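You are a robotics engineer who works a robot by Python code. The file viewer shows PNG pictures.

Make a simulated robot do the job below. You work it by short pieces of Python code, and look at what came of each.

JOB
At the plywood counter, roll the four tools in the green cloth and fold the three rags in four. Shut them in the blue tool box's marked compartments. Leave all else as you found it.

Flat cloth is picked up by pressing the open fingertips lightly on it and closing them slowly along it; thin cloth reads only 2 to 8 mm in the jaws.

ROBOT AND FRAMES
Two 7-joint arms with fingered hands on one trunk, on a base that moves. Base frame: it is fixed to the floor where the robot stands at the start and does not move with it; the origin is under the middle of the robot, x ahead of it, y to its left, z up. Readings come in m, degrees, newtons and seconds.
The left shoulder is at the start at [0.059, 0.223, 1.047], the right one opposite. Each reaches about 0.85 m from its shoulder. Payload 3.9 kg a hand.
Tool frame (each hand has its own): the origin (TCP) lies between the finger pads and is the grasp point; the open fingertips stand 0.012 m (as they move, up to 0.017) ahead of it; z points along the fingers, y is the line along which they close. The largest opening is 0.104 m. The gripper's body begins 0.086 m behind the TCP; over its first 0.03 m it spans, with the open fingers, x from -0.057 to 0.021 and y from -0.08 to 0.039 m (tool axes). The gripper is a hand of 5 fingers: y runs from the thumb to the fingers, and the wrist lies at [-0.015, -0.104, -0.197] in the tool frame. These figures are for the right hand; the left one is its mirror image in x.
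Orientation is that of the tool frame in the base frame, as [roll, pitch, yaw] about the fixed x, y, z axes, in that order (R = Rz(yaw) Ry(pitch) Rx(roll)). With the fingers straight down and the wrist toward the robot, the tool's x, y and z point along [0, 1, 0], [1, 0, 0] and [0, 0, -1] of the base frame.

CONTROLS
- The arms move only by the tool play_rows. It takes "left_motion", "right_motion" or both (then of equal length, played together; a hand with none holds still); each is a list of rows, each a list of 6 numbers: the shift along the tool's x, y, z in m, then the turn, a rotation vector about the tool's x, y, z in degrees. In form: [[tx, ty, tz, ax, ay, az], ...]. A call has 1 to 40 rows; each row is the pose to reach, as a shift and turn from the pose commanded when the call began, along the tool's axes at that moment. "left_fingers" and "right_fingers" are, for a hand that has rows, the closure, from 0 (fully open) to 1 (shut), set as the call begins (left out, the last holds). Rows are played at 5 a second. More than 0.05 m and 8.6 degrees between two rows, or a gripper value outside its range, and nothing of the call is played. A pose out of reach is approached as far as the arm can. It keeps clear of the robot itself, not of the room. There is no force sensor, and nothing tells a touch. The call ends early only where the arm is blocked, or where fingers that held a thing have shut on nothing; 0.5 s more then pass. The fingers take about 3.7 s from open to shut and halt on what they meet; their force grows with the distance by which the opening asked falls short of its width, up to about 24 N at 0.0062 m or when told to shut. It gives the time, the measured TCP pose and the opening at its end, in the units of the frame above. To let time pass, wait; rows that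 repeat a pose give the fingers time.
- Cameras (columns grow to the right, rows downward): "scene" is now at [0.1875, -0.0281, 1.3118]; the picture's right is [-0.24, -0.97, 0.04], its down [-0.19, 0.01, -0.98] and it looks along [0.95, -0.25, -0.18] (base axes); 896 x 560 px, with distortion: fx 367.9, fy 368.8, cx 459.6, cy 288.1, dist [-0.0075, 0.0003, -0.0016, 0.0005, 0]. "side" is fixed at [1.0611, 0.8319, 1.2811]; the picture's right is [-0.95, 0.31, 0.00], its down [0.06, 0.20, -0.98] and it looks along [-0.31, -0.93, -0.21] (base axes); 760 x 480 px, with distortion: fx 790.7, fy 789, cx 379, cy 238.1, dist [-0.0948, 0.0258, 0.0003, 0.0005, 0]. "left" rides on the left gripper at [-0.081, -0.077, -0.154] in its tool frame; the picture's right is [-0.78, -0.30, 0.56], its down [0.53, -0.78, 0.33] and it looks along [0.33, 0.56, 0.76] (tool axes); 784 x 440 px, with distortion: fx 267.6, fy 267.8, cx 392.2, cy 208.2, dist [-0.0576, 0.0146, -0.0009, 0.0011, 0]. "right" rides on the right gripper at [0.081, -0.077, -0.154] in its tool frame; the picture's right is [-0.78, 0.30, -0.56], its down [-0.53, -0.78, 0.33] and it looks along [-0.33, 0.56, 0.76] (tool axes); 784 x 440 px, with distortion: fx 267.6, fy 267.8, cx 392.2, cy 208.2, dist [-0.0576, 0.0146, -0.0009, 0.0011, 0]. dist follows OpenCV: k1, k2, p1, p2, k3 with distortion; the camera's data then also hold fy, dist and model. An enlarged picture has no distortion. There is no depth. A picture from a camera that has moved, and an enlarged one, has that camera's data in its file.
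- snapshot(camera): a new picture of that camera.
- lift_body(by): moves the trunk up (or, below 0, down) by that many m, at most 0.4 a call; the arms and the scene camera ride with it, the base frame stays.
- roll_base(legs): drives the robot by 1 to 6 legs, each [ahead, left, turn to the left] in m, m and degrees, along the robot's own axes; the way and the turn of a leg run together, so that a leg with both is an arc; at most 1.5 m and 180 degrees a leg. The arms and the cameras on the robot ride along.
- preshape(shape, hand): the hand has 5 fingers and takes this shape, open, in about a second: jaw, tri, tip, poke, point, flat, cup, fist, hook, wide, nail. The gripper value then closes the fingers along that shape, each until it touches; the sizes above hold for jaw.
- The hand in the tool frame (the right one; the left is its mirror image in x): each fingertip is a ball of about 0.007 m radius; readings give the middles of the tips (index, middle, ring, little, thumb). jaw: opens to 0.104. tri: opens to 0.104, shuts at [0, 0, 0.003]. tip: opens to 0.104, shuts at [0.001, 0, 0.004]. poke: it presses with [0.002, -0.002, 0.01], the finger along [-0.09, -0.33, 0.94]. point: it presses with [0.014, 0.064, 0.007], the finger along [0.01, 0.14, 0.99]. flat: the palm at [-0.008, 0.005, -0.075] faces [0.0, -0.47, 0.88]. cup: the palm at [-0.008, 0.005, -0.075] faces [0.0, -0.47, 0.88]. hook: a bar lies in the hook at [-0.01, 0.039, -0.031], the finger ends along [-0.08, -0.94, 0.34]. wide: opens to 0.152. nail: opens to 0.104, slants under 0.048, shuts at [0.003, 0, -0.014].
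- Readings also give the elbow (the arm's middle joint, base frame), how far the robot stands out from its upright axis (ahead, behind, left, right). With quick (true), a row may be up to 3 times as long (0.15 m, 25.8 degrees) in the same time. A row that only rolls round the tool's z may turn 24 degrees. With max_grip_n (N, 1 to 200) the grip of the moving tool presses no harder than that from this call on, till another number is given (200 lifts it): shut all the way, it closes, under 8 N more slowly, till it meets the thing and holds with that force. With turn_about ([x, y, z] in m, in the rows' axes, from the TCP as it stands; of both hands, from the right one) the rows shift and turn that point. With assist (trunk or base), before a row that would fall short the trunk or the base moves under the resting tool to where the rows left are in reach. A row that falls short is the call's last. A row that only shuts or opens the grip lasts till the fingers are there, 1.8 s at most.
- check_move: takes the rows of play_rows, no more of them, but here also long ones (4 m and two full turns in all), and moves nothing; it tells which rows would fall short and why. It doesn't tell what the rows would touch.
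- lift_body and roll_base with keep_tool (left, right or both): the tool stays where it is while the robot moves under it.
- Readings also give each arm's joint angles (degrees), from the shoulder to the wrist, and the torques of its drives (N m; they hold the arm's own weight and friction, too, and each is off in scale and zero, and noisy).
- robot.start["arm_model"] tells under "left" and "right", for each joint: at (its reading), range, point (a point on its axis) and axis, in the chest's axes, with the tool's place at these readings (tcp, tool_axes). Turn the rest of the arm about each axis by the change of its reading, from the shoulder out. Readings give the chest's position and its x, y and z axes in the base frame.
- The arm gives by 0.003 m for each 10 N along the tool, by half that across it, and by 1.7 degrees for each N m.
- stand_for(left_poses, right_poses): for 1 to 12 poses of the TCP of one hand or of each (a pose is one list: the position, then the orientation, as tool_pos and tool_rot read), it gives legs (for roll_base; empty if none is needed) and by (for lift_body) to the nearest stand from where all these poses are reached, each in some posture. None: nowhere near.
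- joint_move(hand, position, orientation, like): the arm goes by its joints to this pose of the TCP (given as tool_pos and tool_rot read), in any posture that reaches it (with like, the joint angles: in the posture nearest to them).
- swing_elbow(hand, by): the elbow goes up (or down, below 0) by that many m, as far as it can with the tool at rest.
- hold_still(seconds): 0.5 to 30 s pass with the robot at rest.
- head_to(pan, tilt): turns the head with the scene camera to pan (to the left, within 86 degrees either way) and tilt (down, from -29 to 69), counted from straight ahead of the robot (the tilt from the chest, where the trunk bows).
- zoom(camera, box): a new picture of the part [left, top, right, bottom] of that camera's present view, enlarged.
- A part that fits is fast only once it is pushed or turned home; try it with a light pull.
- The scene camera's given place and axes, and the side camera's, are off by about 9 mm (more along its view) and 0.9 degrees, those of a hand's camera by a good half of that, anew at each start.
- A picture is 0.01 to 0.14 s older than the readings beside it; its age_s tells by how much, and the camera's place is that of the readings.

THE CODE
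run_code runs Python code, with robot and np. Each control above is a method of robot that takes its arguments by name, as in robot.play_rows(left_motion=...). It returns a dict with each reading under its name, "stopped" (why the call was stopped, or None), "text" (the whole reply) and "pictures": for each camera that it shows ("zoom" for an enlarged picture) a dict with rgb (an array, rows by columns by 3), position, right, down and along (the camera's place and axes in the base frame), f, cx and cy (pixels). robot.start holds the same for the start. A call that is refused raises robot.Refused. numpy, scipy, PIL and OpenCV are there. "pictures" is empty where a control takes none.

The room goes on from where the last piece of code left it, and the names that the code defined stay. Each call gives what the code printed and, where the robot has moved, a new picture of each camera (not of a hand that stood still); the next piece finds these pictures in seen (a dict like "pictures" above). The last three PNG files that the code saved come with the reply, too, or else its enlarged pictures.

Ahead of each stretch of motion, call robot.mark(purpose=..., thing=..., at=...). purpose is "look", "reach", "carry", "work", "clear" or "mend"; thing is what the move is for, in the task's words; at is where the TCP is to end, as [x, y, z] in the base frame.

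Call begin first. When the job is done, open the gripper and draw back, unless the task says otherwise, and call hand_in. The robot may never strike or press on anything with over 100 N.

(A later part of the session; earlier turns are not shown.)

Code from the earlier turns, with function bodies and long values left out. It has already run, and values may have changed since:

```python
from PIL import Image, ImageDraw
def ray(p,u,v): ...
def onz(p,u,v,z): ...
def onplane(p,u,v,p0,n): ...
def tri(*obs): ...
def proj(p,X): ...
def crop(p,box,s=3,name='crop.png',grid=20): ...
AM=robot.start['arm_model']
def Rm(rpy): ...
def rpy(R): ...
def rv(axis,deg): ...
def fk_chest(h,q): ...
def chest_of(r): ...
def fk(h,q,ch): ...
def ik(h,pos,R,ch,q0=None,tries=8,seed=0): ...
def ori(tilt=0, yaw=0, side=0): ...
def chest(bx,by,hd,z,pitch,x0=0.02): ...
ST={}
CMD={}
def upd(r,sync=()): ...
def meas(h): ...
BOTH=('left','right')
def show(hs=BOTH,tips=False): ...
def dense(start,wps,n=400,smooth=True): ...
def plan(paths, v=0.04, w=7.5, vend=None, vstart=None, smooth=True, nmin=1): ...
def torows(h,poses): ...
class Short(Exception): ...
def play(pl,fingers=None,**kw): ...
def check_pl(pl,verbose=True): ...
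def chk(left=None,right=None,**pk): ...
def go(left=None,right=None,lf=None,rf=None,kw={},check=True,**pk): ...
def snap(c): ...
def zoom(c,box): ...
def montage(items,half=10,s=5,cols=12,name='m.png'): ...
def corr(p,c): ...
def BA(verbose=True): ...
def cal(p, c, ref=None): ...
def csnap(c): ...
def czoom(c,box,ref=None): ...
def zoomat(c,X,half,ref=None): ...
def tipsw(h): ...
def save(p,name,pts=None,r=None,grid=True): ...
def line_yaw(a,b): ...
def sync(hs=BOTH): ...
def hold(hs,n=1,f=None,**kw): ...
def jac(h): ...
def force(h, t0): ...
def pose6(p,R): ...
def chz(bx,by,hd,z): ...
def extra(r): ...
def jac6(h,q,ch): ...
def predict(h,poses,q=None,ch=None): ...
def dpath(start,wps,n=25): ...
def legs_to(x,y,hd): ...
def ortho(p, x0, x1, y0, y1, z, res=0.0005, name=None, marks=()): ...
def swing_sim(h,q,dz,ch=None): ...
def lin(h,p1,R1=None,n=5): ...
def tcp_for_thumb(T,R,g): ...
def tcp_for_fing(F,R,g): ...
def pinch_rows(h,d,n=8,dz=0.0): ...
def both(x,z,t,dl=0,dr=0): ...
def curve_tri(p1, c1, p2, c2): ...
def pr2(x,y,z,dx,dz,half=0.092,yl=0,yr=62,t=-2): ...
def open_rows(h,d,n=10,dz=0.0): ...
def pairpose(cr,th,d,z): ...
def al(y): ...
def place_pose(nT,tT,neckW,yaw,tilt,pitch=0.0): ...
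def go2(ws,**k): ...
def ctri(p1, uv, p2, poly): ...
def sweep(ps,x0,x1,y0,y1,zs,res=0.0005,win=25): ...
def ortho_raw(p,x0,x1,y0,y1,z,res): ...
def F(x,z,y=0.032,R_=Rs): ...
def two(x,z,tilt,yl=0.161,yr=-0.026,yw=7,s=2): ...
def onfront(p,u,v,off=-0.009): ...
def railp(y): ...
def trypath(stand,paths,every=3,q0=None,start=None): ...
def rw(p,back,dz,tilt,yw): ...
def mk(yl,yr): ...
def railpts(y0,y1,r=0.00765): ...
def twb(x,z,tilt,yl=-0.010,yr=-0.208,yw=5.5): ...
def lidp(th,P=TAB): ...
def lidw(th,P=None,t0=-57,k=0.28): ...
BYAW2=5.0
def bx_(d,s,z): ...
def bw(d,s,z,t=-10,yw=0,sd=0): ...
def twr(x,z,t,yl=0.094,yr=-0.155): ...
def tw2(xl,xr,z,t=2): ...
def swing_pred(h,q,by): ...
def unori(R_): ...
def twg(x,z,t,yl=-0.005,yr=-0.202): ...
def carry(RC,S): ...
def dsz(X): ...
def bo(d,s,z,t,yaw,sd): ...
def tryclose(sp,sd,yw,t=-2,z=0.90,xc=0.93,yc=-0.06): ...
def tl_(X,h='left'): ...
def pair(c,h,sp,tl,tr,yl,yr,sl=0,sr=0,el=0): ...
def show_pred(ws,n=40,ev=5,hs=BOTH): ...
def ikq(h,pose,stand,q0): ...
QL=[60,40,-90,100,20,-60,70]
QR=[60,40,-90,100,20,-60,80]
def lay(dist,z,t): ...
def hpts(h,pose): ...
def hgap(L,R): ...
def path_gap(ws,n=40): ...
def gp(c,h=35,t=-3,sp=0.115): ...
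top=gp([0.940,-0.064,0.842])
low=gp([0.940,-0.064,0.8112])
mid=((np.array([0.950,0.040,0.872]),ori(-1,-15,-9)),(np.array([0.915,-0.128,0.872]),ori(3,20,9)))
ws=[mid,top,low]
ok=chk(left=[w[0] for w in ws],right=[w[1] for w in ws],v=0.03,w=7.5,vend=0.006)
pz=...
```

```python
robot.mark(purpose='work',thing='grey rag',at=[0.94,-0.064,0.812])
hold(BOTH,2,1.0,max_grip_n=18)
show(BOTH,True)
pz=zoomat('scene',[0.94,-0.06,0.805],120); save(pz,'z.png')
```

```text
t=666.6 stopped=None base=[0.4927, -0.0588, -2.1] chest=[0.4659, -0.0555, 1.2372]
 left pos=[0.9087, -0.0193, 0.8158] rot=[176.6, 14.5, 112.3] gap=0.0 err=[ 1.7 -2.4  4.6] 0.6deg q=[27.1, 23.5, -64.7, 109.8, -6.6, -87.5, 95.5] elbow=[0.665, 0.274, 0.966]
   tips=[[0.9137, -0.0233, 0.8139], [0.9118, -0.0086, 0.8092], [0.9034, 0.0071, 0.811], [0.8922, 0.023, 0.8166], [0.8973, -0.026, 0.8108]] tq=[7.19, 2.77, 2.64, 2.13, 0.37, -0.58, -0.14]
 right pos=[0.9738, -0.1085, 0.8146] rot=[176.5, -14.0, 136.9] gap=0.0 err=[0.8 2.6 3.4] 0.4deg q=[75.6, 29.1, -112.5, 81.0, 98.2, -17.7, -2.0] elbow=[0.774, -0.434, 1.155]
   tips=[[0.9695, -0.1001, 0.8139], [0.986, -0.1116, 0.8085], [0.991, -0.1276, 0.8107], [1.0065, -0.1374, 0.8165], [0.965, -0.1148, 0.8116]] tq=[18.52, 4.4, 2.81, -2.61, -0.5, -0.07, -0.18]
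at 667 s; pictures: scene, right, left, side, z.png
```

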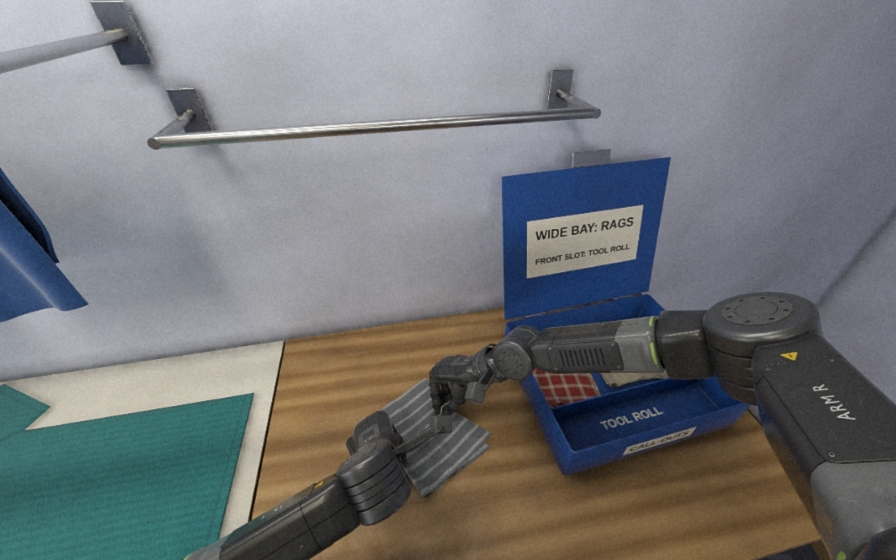

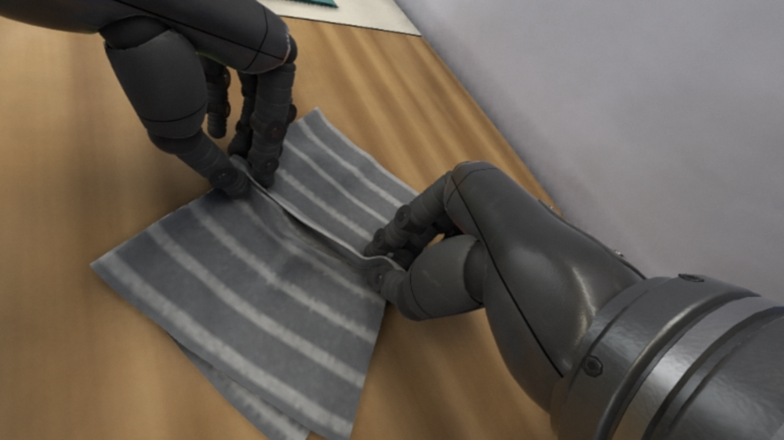

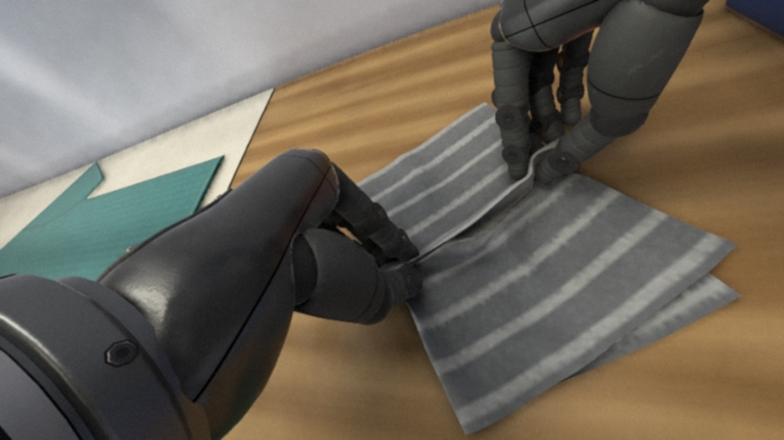

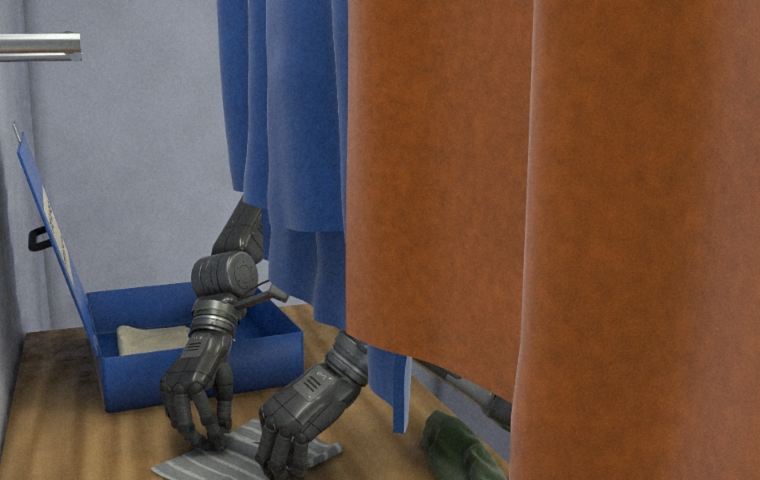

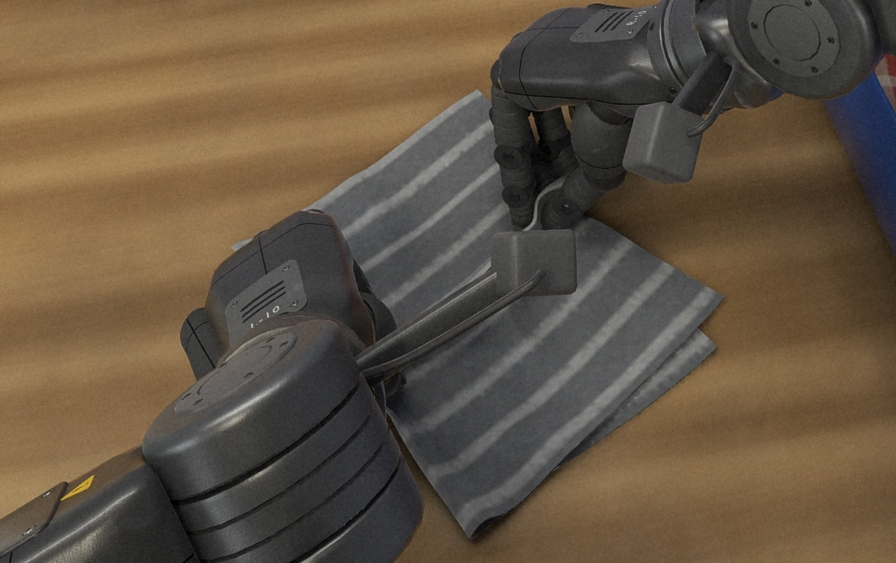

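```python
print({k:v for k,v in ST.items() if 'joint' not in k and 'tips' not in k})
print(QL,QR); print(AM['left']['range'],AM['right']['range'])
def bp(d,s,z,t,yl=-12,yr=11,sl=-14,sr=14,h=0): return pair(bx_(d,s,z),BYAW2+h,0.115,t,t,BYAW2+h+yl,BYAW2+h+yr,sl,sr)
qL=[27,23,-65,110,-6,-87,95]; qR=[75,29,-112,81,98,-18,-2]
for hd in (-15,-20,-25):
  for z in (1.237,1.17,1.12):
    st=(0.495,-0.065,hd,z); print(st)
    for P in (bp(0.04,0.15,0.96,-4),bp(0.236,0.15,0.845,-12),bp(0.255,0.15,0.885,-27)):
        print('    ',ikq('left',P[0],st,qL),ikq('right',P[1],st,qR))
```

```text
{'stopped': None, 'time': 666.6, 'left_tool_pos': [0.9087, -0.0193, 0.8158], 'left_tool_rot': [176.6, 14.5, 112.3], 'left_finger_gap': 0.0, 'left_shape': 'jaw', 'left_elbow': [0.665, 0.274, 0.966], 'right_tool_pos': [0.9738, -0.1085, 0.8146], 'right_tool_rot': [176.5, -14.0, 136.9], 'right_finger_gap': 0.0, 'right_shape': 'jaw', 'right_elbow': [0.774, -0.434, 1.155], 'trunk travel left (down, up)': [-0.351, 0.04], 'robot x, y, heading': [0.4927, -0.0588, -2.1], 'stands out': [0.56, 0.33, 0.41, 0.44], 'chest position': [0.4659, -0.0555, 1.2372], 'chest axes': [[0.9992, -0.0402, -0.0068], [0.0402, 0.9992, 0.0001], [0.0068, -0.0004, 1.0]], 'head pan, tilt': [-8.1, 40.1], 'left hand out of reach, approached as far as the arm can': 'row 11 (row 11: joint 4 at its end (1 is at the shoulder); short by 0.03 m and 1.0 degrees)', 'stopped in row 3 (right hand)': 'the held thing left the tool; the commanded pose is now the measured one'}
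[60, 40, -90, 100, 20, -60, 70] [60, 40, -90, 100, 20, -60, 80]
[[-66.0, 170.0], [-23.0, 147.0], [-147.0, 147.0], [2.0, 144.0], [-164.0, 164.0], [-115.0, 115.0], [-172.0, 172.0]] [[-66.0, 170.0], [-23.0, 147.0], [-147.0, 147.0], [2.0, 144.0], [-164.0, 164.0], [-115.0, 115.0], [-172.0, 172.0]]
(0.495, -0.065, -15, 1.237)
     ([49, -17, -67, 83, 1, -95, 82], np.float64(0.0)) ([87, 72, -103, 95, 116, -37, -21], np.float64(0.0))
     ([55, -16, -66, 39, -1, -50, 81], np.float64(0.0)) ([65, 26, -75, 26, 130, -45, -60], np.float64(0.0))
     ([54, -12, -71, 47, -17, -52, 93], np.float64(0.0)) ([59, 30, -60, 34, 135, -42, -72], np.float64(0.0))
(0.495, -0.065, -15, 1.17)
     ([56, -20, -62, 88, 2, -105, 79], np.float64(0.0)) ([101, 77, -104, 101, 113, -45, -13], np.float64(0.0))
     ([59, -11, -63, 58, 2, -65, 77], np.float64(0.0)) ([74, 40, -83, 51, 125, -39, -41], np.float64(0.0))
     ([59, -8, -68, 63, -12, -64, 84], np.float64(0.0)) ([66, 42, -68, 56, 131, -35, -55], np.float64(0.0))
(0.495, -0.065, -15, 1.12)
     ([63, -23, -59, 90, 4, -112, 78], np.float64(0.0)) ([111, 79, -102, 104, 113, -52, -9], np.float64(0.0))
     ([64, -9, -61, 66, 4, -73, 74], np.float64(0.0)) ([83, 46, -87, 62, 122, -39, -32], np.float64(0.0))
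     ([64, -7, -65, 72, -9, -71, 79], np.float64(0.0)) ([75, 48, -73, 65, 128, -33, -45], np.float64(0.0))
(0.495, -0.065, -20, 1.237)
     ([48, -12, -65, 86, 0, -98, 84], np.float64(0.0)) ([85, 64, -101, 90, 116, -38, -22], np.float64(0.0))
     ([53, -8, -65, 48, -1, -55, 83], np.float64(0.0)) ([70, 6, -70, 2, 133, -58, -78], np.float64(0.082))
     ([53, -5, -69, 55, -17, -57, 92], np.float64(0.0)) ([67, 14, -59, 7, 136, -52, -83], np.float64(0.0))
(0.495, -0.065, -20, 1.17)
     ([56, -15, -61, 92, 2, -108, 81], np.float64(0.0)) ([99, 68, -102, 97, 115, -45, -15], np.float64(0.0))
     ([58, -4, -62, 64, 2, -69, 78], np.float64(0.0)) ([75, 30, -82, 42, 125, -43, -45], np.float64(0.0))
     ([58, -2, -66, 70, -12, -68, 84], np.float64(0.0)) ([69, 33, -68, 47, 130, -38, -57], np.float64(0.0))
(0.495, -0.065, -20, 1.12)
     ([64, -18, -58, 94, 5, -115, 80], np.float64(0.0)) ([108, 71, -101, 100, 115, -51, -10], np.float64(0.0))
     ([62, -3, -59, 73, 3, -77, 75], np.float64(0.0)) ([83, 36, -86, 55, 122, -42, -34], np.float64(0.0))
     ([63, -1, -63, 77, -9, -75, 80], np.float64(0.0)) ([77, 39, -73, 59, 127, -36, -46], np.float64(0.0))
(0.495, -0.065, -25, 1.237)
     ([48, -8, -63, 90, 0, -100, 85], np.float64(0.0)) ([84, 56, -99, 85, 117, -40, -24], np.float64(0.0))
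     ([51, -1, -63, 56, -2, -60, 84], np.float64(0.0)) ([76, 0, 146, 18, -86, -55, -80], np.float64(0.042))
     ([51, 1, -67, 62, -17, -61, 93], np.float64(0.0)) ([76, -6, -53, 2, 137, -65, -99], np.float64(0.232))
(0.495, -0.065, -25, 1.17)
     ([56, -11, -59, 96, 2, -111, 82], np.float64(0.0)) ([97, 60, -100, 92, 116, -46, -16], np.float64(0.0))
     ([56, 2, -60, 71, 1, -72, 80], np.float64(0.0)) ([76, 18, -80, 29, 126, -48, -51], np.float64(0.0))
     ([56, 4, -64, 75, -12, -71, 85], np.float64(0.0)) ([72, 22, -68, 36, 130, -43, -62], np.float64(0.0))
(0.495, -0.065, -25, 1.12)
     ([75, -8, -66, 98, 22, -115, 96], np.float64(0.0)) ([106, 62, -99, 96, 116, -51, -12], np.float64(0.0))
     ([61, 3, -58, 79, 3, -80, 77], np.float64(0.0)) ([84, 27, -84, 45, 122, -45, -38], np.float64(0.0))
     ([61, 5, -62, 83, -9, -78, 80], np.float64(0.0)) ([78, 30, -72, 50, 127, -39, -49], np.float64(0.0))
at 667 s; pictures: none, as the robot has not moved
```

```python
ws=[gp([0.940,-0.064,0.86]),gp([0.938,-0.066,0.94],33,-4),gp([0.935,-0.10,1.015],27,-5),gp([0.935,-0.19,1.045],21,-6)]
print(path_gap(ws)); show_pred(ws,n=20,ev=5)
ok=chk(left=[w[0] for w in ws],right=[w[1] for w in ws],v=0.025,w=5,vstart=0.008)
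if ok:
    robot.mark(purpose='work',thing='grey rag',at=[0.935,-0.19,1.045])
    go2(ws,v=0.025,w=5,vstart=0.008)
    show(BOTH,False)
    pz=zoomat('side',[0.935,-0.19,0.98],160); save(pz,'z.png')
```

```text
(0, 40, array([0.016, 0.   , 0.   ]))
left
    [ 27.  23. -65. 109.  -6. -87.  95.] [0.664 0.275 0.966] [ 0.778 -0.004  0.993] 0.0
    [ 32.  23. -61. 119.  -1. -99.  90.] [0.69  0.272 0.98 ] [ 0.777 -0.003  1.072] 0.0
    [  40.   20.  -57.  126.    6. -109.   85.] [0.726 0.256 1.002] [ 0.775 -0.003  1.151] 0.0
    [  48.   12.  -56.  123.   11. -115.   80.] [0.764 0.209 1.028] [ 0.778 -0.036  1.206] 0.0
    [  53.    2.  -59.  114.   10. -113.   80.] [0.78  0.153 1.045] [ 0.783 -0.094  1.221] 0.0
right
    [  75.   29. -112.   80.   99.  -18.   -3.] [ 0.772 -0.434  1.153] [ 0.939 -0.236  0.993] 0.0
    [  87.   33. -115.   91.   94.  -21.   10.] [ 0.772 -0.454  1.211] [ 0.935 -0.237  1.074] 0.0
    [  97.   39. -115.  101.   91.  -25.   22.] [ 0.754 -0.479  1.262] [ 0.919 -0.249  1.154] 0.0
    [ 105.   49. -114.  108.   92.  -30.   24.] [ 0.711 -0.521  1.287] [ 0.897 -0.296  1.207] 0.0
    [ 106.   60. -114.  109.   98.  -33.   15.] [ 0.661 -0.558  1.281] [ 0.884 -0.362  1.221] 0.0
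check 14 rows: every row is in reach
t=670.0 stopped=None base=[0.4928, -0.0588, -2.1] chest=[0.4675, -0.0575, 1.2364]
 left pos=[0.9157, -0.1388, 1.0447] rot=[173.7, 14.3, 97.6] gap=0.0 err=[ 1.3 -2.5 -0.3] 0.4deg q=[61.9, 7.2, -66.9, 115.0, 20.6, -110.4, 91.5] elbow=[0.807, 0.177, 1.087]
 right pos=[0.9568, -0.2436, 1.0436] rot=[173.8, -14.3, 123.5] gap=0.0 err=[ 1.2  0.1 -1.4] 0.4deg q=[106.3, 59.5, -113.1, 109.7, 97.4, -33.7, 16.2] elbow=[0.663, -0.56, 1.279]
at 670 s; pictures: scene, right, left, side, z.png
```

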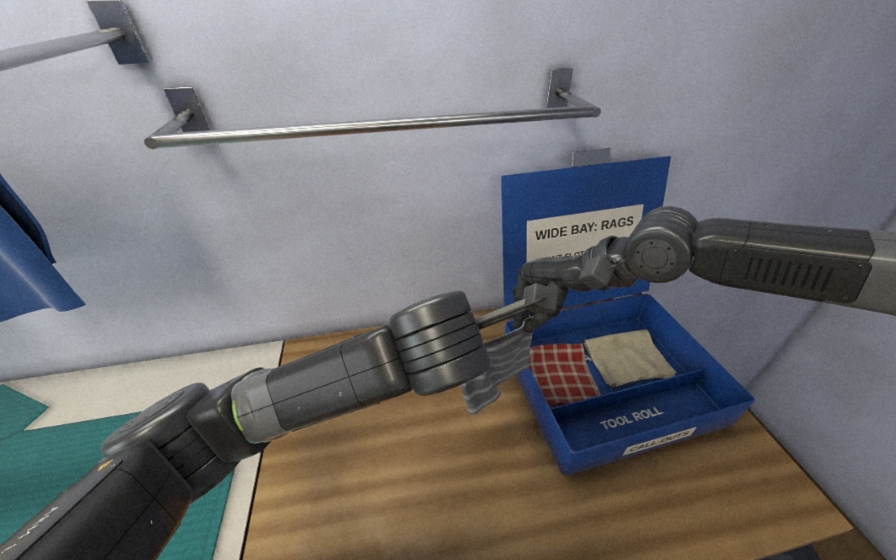

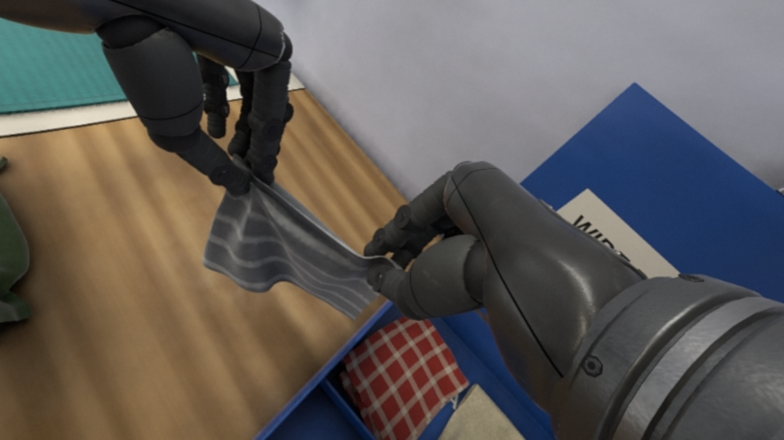

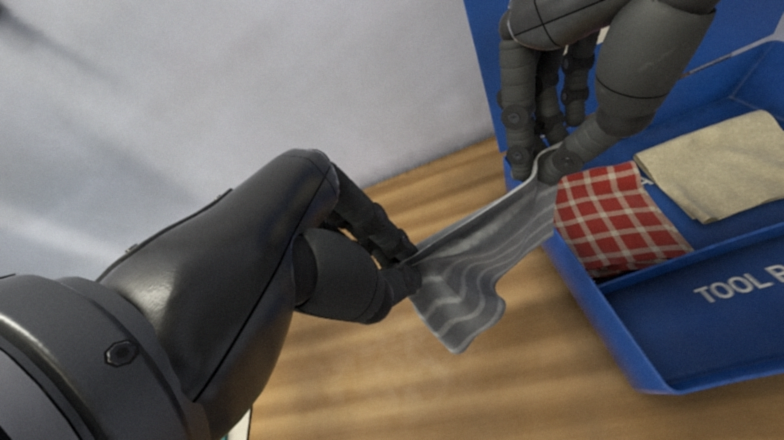

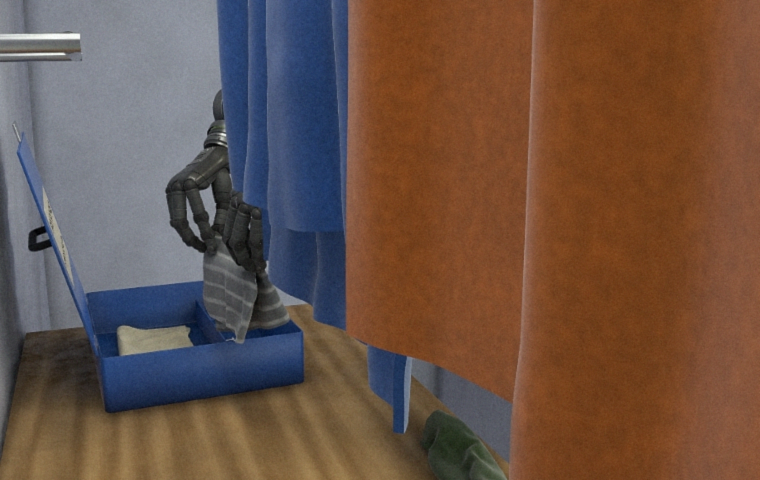

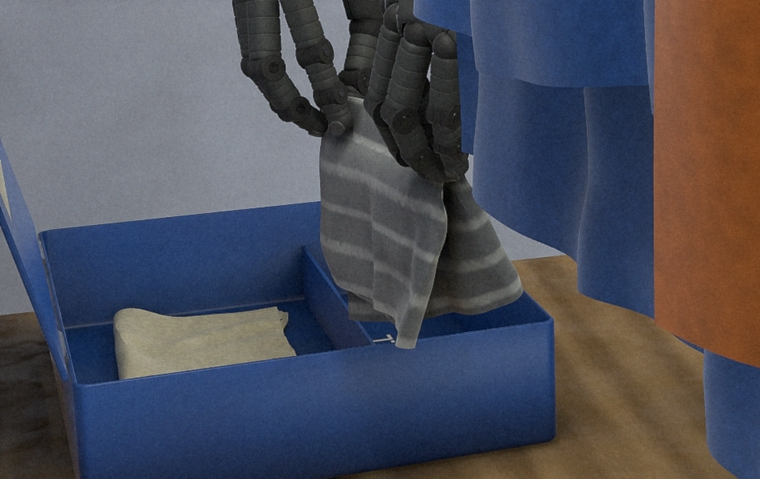

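```python
pz=czoom('left',[380,120,620,380]); save(pz,'z1.png')
pz=czoom('right',[180,130,440,340]); save(pz,'z2.png')
pz=zoomat('scene',[0.935,-0.19,0.96],70); save(pz,'z3.png')
```

```text
at 671 s; pictures: z1.png, z2.png, z3.png
```

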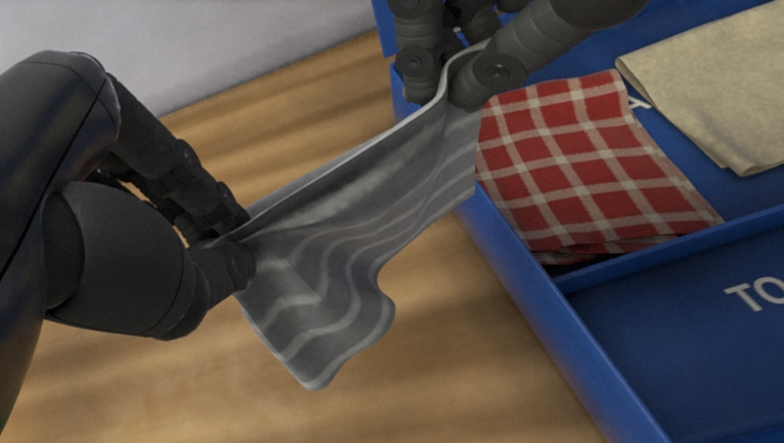

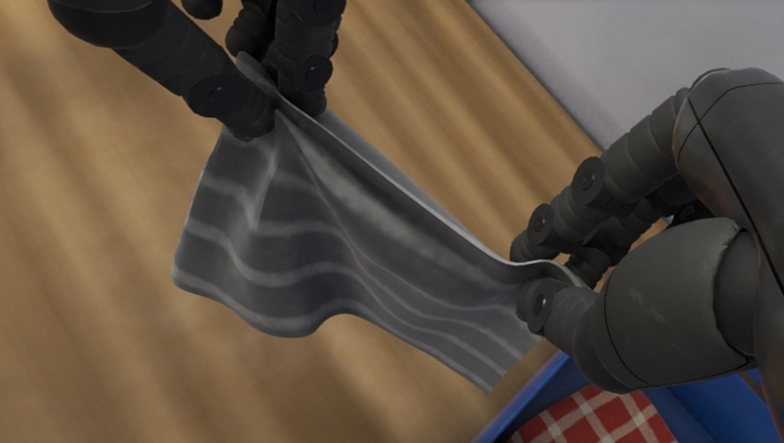

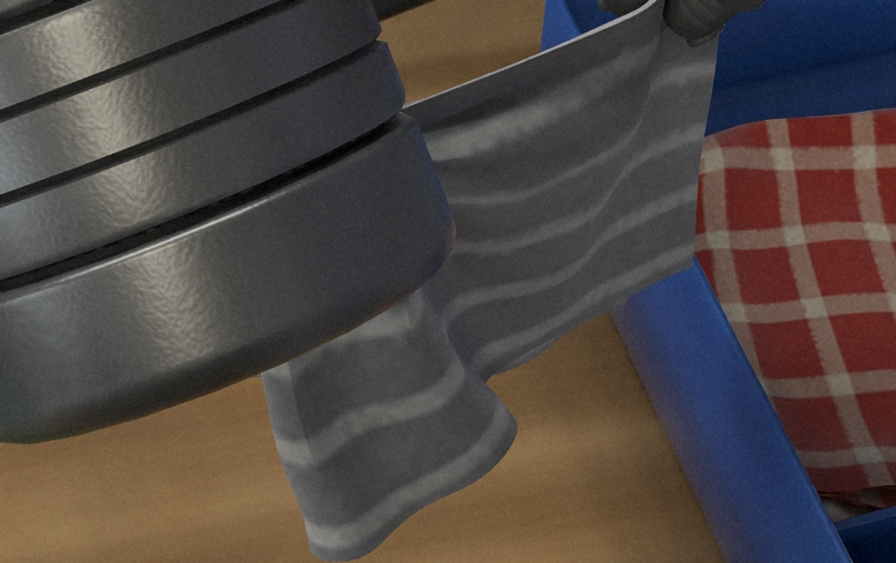

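```python
ps=csnap('scene')
for uv in ((752,388),(820,308),(890,232)):
    print(onplane(ps,*uv,np.array([1.25,0,0]),np.array([1.,0,0])))
st=(0.4928,-0.0588,-16,1.237); chh=chz(*st)
chh0=chest_of(ST)
def turned(P,a,c=np.array([0.4928,-0.0588,0])):
    Rz=rv([0,0,1],a); return (c+Rz@(P[0]-c),Rz@P[1])
S=0.16
ws=[bp(0.05,S,1.00,-4),bp(0.05,S,0.955,-4),bp(0.10,S,0.915,-5),bp(0.15,S,0.892,-7),bp(0.195,S,0.873,-9),bp(0.222,S,0.858,-11),bp(0.236,S,0.848,-12),bp(0.255,S,0.885,-27)]
for a in (-12,-14,-16):
  print(a,dsz(turned(CMD['left'],a)[0]),dsz(turned(CMD['right'],a)[0]))
  for i,h in enumerate(BOTH):
    out=predict(h,dpath(CMD[h],[turned(w[i],-a) for w in ws],n=40))
    for o in out[::10]+[out[-1]]: print('   ',h,np.round(o[0]),np.round(turned((o[1],np.eye(3)),a)[0],3),round(o[3],4))
```

```text
[ 1.25   -1.4131  0.1578]
[ 1.25   -1.4094  0.609 ]
[ 1.25   -1.4291  0.8994]
-12 [ 0.0795 -0.0631  1.045 ] [0.0875 0.0516 1.045 ]
    left [  62.    7.  -67.  115.   21. -111.   91.] [0.85  0.106 1.088] 0.0
    left [ 65. -16. -72.  81.  18. -97.  91.] [ 0.81  -0.017  1.11 ] 0.0
    left [ 59. -15. -78.  71.  14. -82.  92.] [ 0.798 -0.009  1.079] 0.0
    left [ 61. -16. -78.  44.  12. -57.  86.] [ 0.798 -0.017  1.088] 0.0
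    left [ 61. -17. -86.  37.  -7. -49. 102.] [ 0.796 -0.02   1.089] 0.0
    right [ 106.   60. -113.  110.   97.  -34.   16.] [ 0.554 -0.585  1.279] 0.0
    right [ 100.   72. -109.   94.  119.  -43.  -20.] [ 0.492 -0.602  1.25 ] 0.0
    right [  86.   64. -108.   83.  128.  -33.  -33.] [ 0.533 -0.594  1.219] 0.0
    right [ 72.  40. -95.  45. 141. -39. -53.] [ 0.647 -0.525  1.151] 0.0
    right [ 65.  30. -77.  26. 155. -44. -80.] [ 0.674 -0.483  1.112] 0.0
-14 [ 0.0724 -0.05    1.045 ] [0.0764 0.065  1.045 ]
    left [  62.    7.  -67.  115.   21. -111.   91.] [0.856 0.093 1.088] 0.0
    left [ 65. -14. -72.  82.  17. -97.  91.] [ 0.815 -0.021  1.107] 0.0
    left [ 59. -12. -77.  71.  13. -82.  92.] [ 0.806 -0.009  1.076] 0.0
    left [ 61. -13. -78.  46.  12. -58.  87.] [ 0.807 -0.014  1.084] 0.0
    left [ 61. -13. -85.  41.  -7. -52. 101.] [ 0.806 -0.015  1.084] 0.0
    right [ 106.   60. -113.  110.   97.  -34.   16.] [ 0.536 -0.587  1.279] 0.0
    right [  98.   69. -108.   91.  120.  -43.  -21.] [ 0.491 -0.599  1.249] 0.0
    right [  84.   60. -106.   79.  128.  -34.  -34.] [ 0.539 -0.588  1.212] 0.0
    right [ 71.  35. -93.  39. 141. -41. -54.] [ 0.651 -0.512  1.144] 0.0
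    right [ 66.  22. -72.  15. 150. -49. -82.] [ 0.687 -0.457  1.113] 0.0
-16 [ 0.0648 -0.0371  1.045 ] [0.0648 0.0779 1.045 ]
    left [  62.    7.  -67.  115.   21. -111.   91.] [0.861 0.081 1.088] 0.0
    left [ 65. -13. -72.  83.  17. -98.  92.] [ 0.821 -0.025  1.104] 0.0
    left [ 59. -10. -77.  72.  13. -82.  92.] [ 0.814 -0.008  1.074] 0.0
    left [ 60. -11. -77.  49.  11. -59.  88.] [ 0.816 -0.012  1.081] 0.0
    left [ 61. -10. -84.  45.  -8. -54. 101.] [ 0.816 -0.01   1.08 ] 0.0
    right [ 106.   60. -113.  110.   97.  -34.   16.] [ 0.518 -0.588  1.279] 0.0
    right [  97.   66. -107.   89.  121.  -43.  -22.] [ 0.49  -0.596  1.248] 0.0
    right [  83.   55. -104.   75.  129.  -36.  -35.] [ 0.545 -0.581  1.205] 0.0
    right [ 71.  29. -91.  32. 140. -44. -57.] [ 0.657 -0.495  1.138] 0.0
    right [ 64.  26. -70.  27. 146. -44. -77.] [ 0.657 -0.477  1.106] 0.0168
at 671 s; pictures: none, as the robot has not moved
```

```python
robot.mark(purpose='carry',thing='grey rag',at=[0.894,-0.287,1.045])
Lc,Rc=CMD['left'],CMD['right']; b0=np.array(ST['robot x, y, heading'])
r=upd(robot.roll_base(legs=[[0,0,-13.5]]),BOTH); print(r['stopped'])
show(BOTH,False)
print(dsz(CMD['left'][0]),dsz(CMD['right'][0]),unori(CMD['left'][1]),unori(CMD['right'][1]))
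ws=[bp(0.055,S,1.00,-4),bp(0.055,S,0.955,-4),bp(0.10,S,0.915,-5),bp(0.15,S,0.892,-7),bp(0.195,S,0.873,-9),bp(0.222,S,0.858,-11),bp(0.236,S,0.848,-12),bp(0.255,S,0.885,-27)]
print(chk(left=[w[0] for w in ws],right=[w[1] for w in ws],v=0.025,w=5))
```

```text
None
t=672.1 stopped=None base=[0.4954, -0.0577, -15.5] chest=[0.4686, -0.0508, 1.2364]
 left pos=[0.8864, -0.2325, 1.0446] rot=[173.8, 14.3, 84.5] gap=0.0 err=[0. 0. 0.] 0.0deg q=[61.9, 7.3, -66.9, 115.0, 20.6, -110.3, 91.5] elbow=[0.852, 0.1, 1.087]
 right pos=[0.9023, -0.3441, 1.0435] rot=[173.9, -14.3, 110.3] gap=0.0 err=[0. 0. 0.] 0.0deg q=[106.3, 59.5, -113.1, 109.7, 97.4, -33.7, 16.2] elbow=[0.544, -0.585, 1.279]
[ 0.076  -0.0532  1.0446] [0.0821 0.0594 1.0435] [ -6.   -4.  -14.4] [-5.9 18.8 14.4]
check 21 rows: right hand would fall short: row 18, 19 (row 18: the arm is stretched; short by 0.005 m and 1.0 degrees; another posture of the arm reaches the last pose; with assist the robot looks for a place from which the rows are in reach)
False
at 672 s; pictures: scene, right, left, side
```

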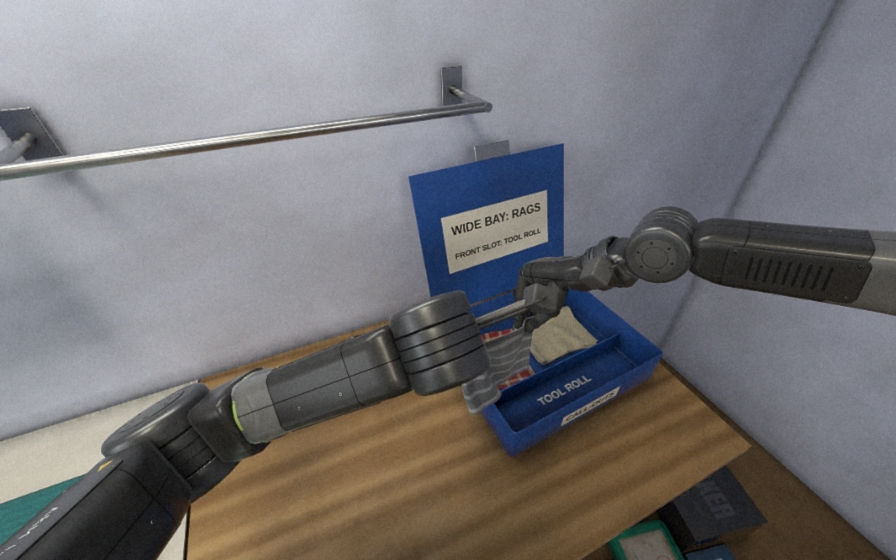

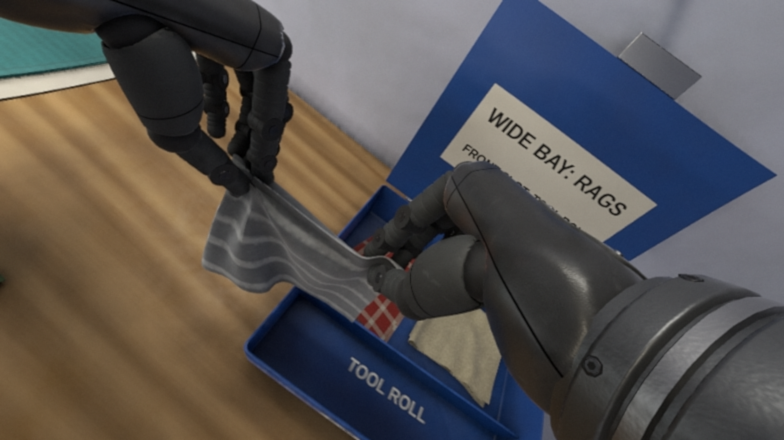

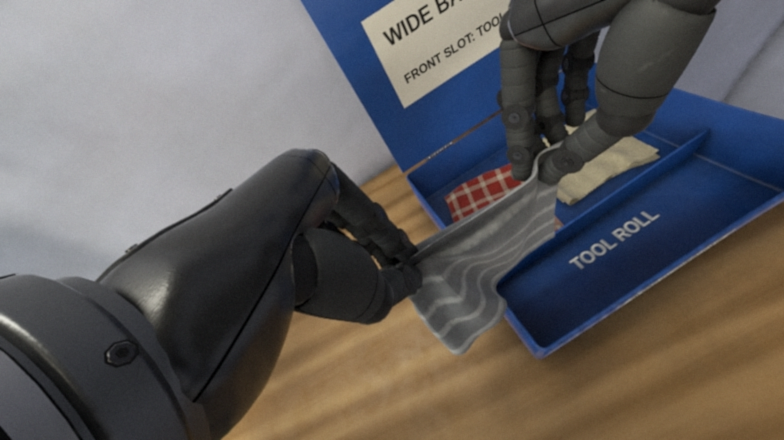

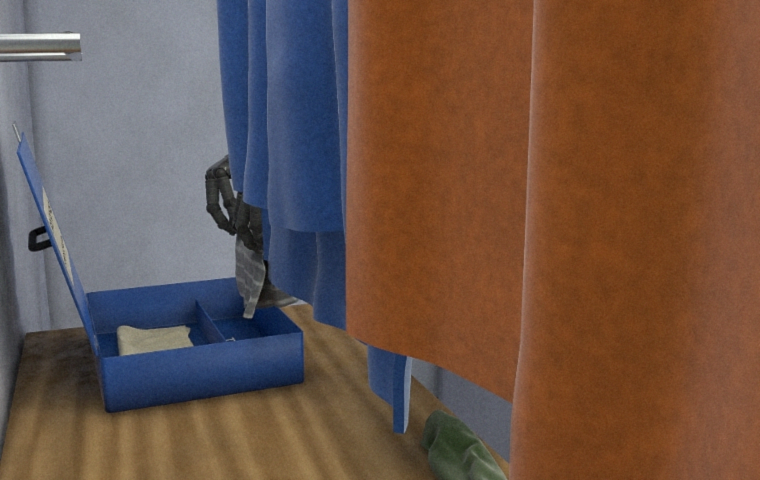

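```python
robot.mark(purpose='carry',thing='grey rag',at=list(map(float,bx_(0.236,S,0.848))))
go2([bp(0.07,0.10,1.04,-5,h=1),bp(0.062,S,1.015,-4)],v=0.03,w=5)
r=upd(robot.lift_body(by=-0.06),BOTH); print(r['stopped'])
show(BOTH,False)
print(dsz(CMD['left'][0]),dsz(CMD['right'][0]),unori(CMD['left'][1]),unori(CMD['right'][1]))
ws=[bp(0.10,S,0.918,-5),bp(0.15,S,0.892,-7),bp(0.195,S,0.873,-9),bp(0.222,S,0.858,-11),bp(0.236,S,0.848,-12),bp(0.255,S,0.885,-27)]
print(chk(left=[w[0] for w in ws],right=[w[1] for w in ws],v=0.025,w=5))
```

```text
None
t=675.9 stopped=None base=[0.4954, -0.0577, -15.5] chest=[0.4759, -0.0549, 1.1762]
 left pos=[0.884, -0.3907, 0.9566] rot=[175.8, 14.1, 81.6] gap=0.0 err=[0. 0. 0.] 0.0deg q=[57.5, -19.2, -61.6, 80.7, 4.7, -98.1, 79.1] elbow=[0.786, -0.035, 1.01]
 right pos=[0.8948, -0.5027, 0.9552] rot=[175.8, -14.2, 106.9] gap=0.0 err=[0. 0. 0.] 0.0deg q=[59.3, 67.0, -53.0, 91.6, 99.9, -58.8, -12.4] elbow=[0.497, -0.595, 1.108]
[0.0598 0.1042 0.9566] [0.0608 0.2167 0.9552] [ -4.1  -7.4 -14.1] [-4.1 15.9 14.2]
check 12 rows: every row is in reach
True
at 676 s; pictures: scene, right, left, side
```

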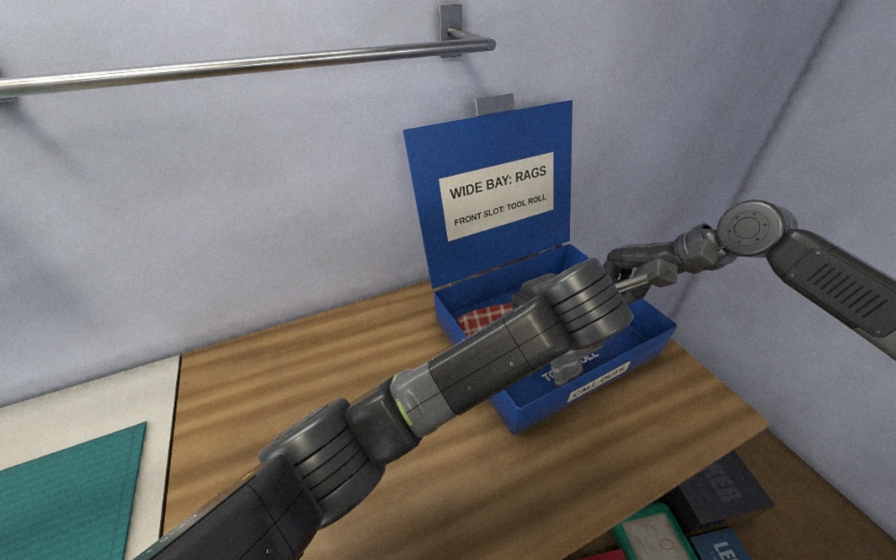

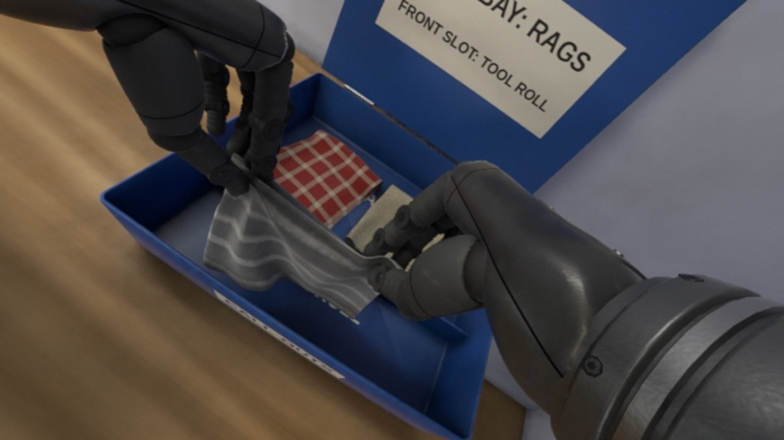

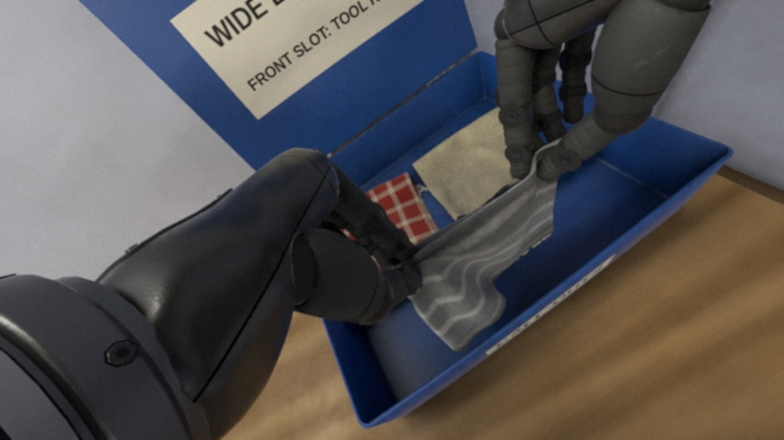

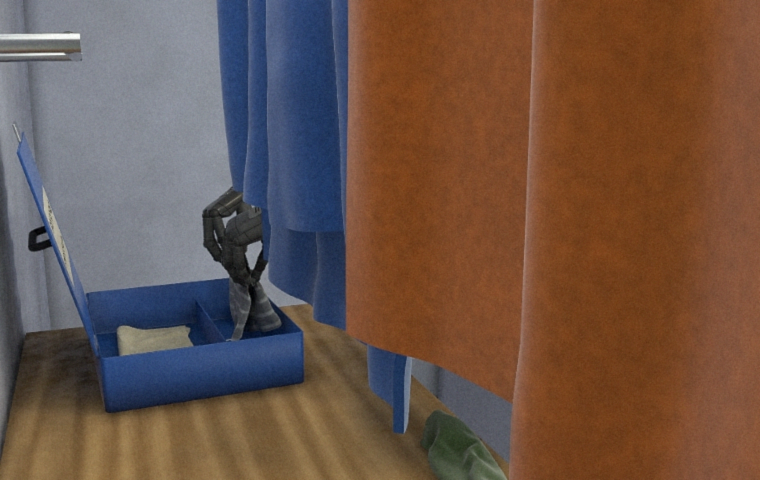

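```python
go2([bp(0.072,S,0.93,-5),bp(0.10,S,0.906,-6),bp(0.15,S,0.884,-8),bp(0.185,S,0.870,-9)],v=0.018,w=5,vend=0.01)
show(BOTH,False)
pz=czoom('left',[380,120,620,380]); save(pz,'z1.png')
pz=czoom('right',[130,130,440,380]); save(pz,'z2.png')
```

```text
t=678.7 stopped=None base=[0.4954, -0.0577, -15.5] chest=[0.4778, -0.0545, 1.176]
 left pos=[1.0087, -0.3786, 0.8696] rot=[170.7, 13.9, 80.7] gap=0.0 err=[ 0.1 -0.5 -0.4] 0.1deg q=[70.9, -9.5, -84.5, 61.3, 22.0, -68.9, 92.3] elbow=[0.842, 0.002, 1.061]
 right pos=[1.019, -0.4919, 0.8693] rot=[170.8, -13.8, 108.5] gap=0.0 err=[ 0.4  0.7 -0.7] 0.3deg q=[60.7, 43.3, -54.7, 60.4, 98.1, -52.9, -29.8] elbow=[0.609, -0.54, 1.054]
at 679 s; pictures: scene, right, left, side, z1.png, z2.png
```

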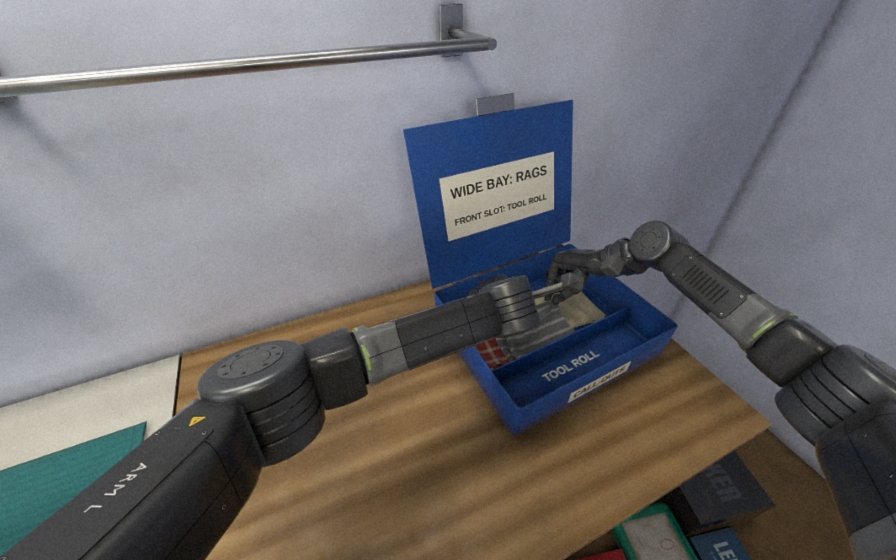

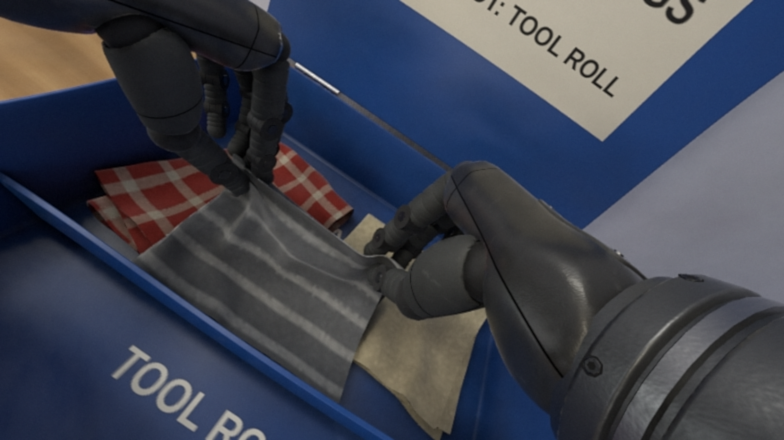

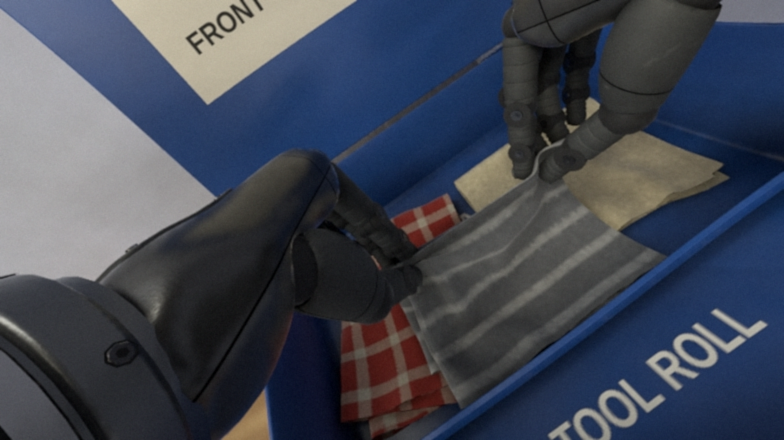

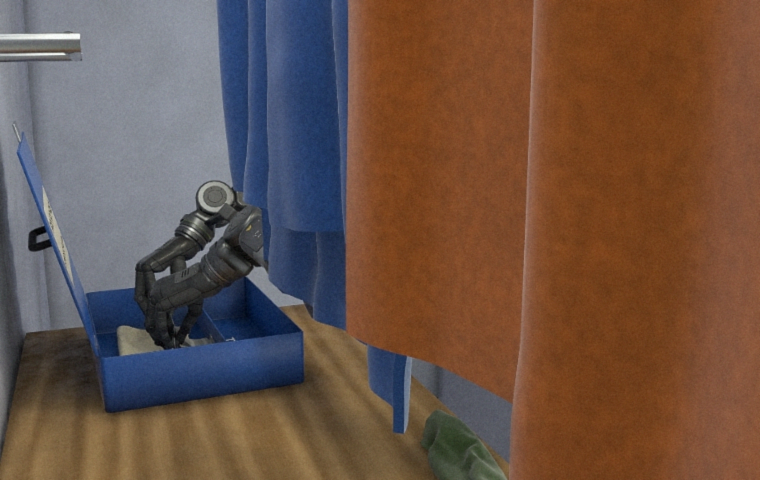

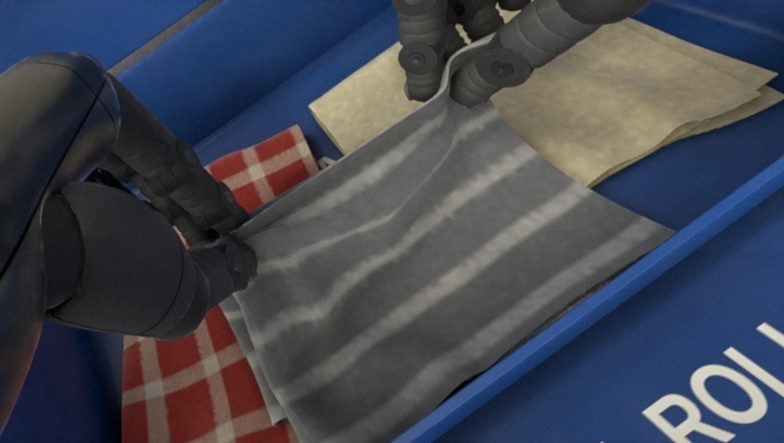

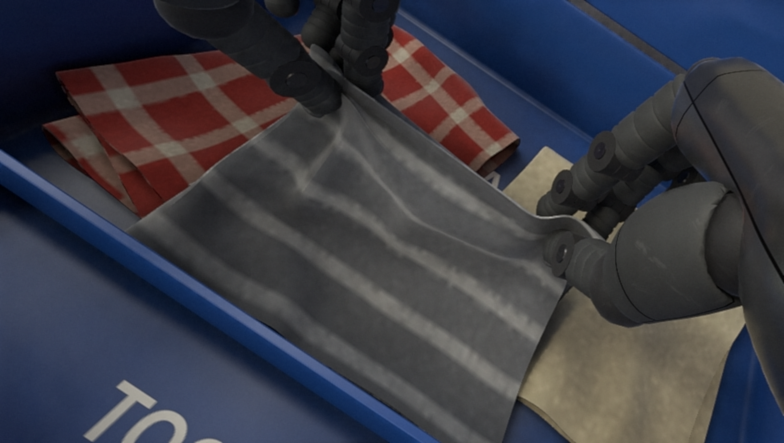

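```python
go2([bp(0.212,S,0.856,-11),bp(0.229,S,0.843,-13)],v=0.014,w=5,vend=0.007)
show(BOTH,True)
pz=czoom('left',[380,120,620,380]); save(pz,'z1.png')
pz=czoom('right',[130,130,440,380]); save(pz,'z2.png')
ws=[bp(0.232,S,0.843,-20),bp(0.246,S,0.861,-27),bp(0.249,S,0.881,-27),bp(0.235,S,0.93,-22)]
print(chk(left=[w[0] for w in ws],right=[w[1] for w in ws],v=0.012,w=4)); print(path_gap(ws))
```

```text
t=680.0 stopped=None base=[0.4954, -0.0577, -15.5] chest=[0.4779, -0.0544, 1.176]
 left pos=[1.0524, -0.3747, 0.8426] rot=[166.8, 13.6, 79.7] gap=0.0 err=[-0.  -0.5 -0.4] 0.2deg q=[69.2, -11.0, -85.7, 50.5, 17.5, -59.1, 91.6] elbow=[0.835, -0.005, 1.052]
   tips=[[1.055, -0.3806, 0.8412], [1.0606, -0.366, 0.8372], [1.0618, -0.3492, 0.8391], [1.0592, -0.3299, 0.8441], [1.0412, -0.374, 0.8365]] tq=[22.86, 0.85, 3.53, 0.13, -0.91, -0.78, -0.21]
 right pos=[1.0631, -0.4882, 0.8423] rot=[166.8, -13.6, 109.3] gap=0.0 err=[ 0.6  0.6 -0.7] 0.2deg q=[61.6, 33.1, -51.1, 43.4, 101.0, -51.2, -43.0] elbow=[0.651, -0.504, 1.042]
   tips=[[1.0639, -0.4762, 0.8407], [1.0712, -0.4965, 0.8371], [1.0709, -0.5134, 0.8374], [1.0767, -0.5297, 0.8445], [1.055, -0.4881, 0.8382]] tq=[26.0, 9.89, 4.44, 0.41, -0.39, 1.14, -0.11]
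check 10 rows: every row is in reach
True
(0, 40, array([0.027, 0.   , 0.   ]))
at 680 s; pictures: scene, right, left, side, z1.png, z2.png
```

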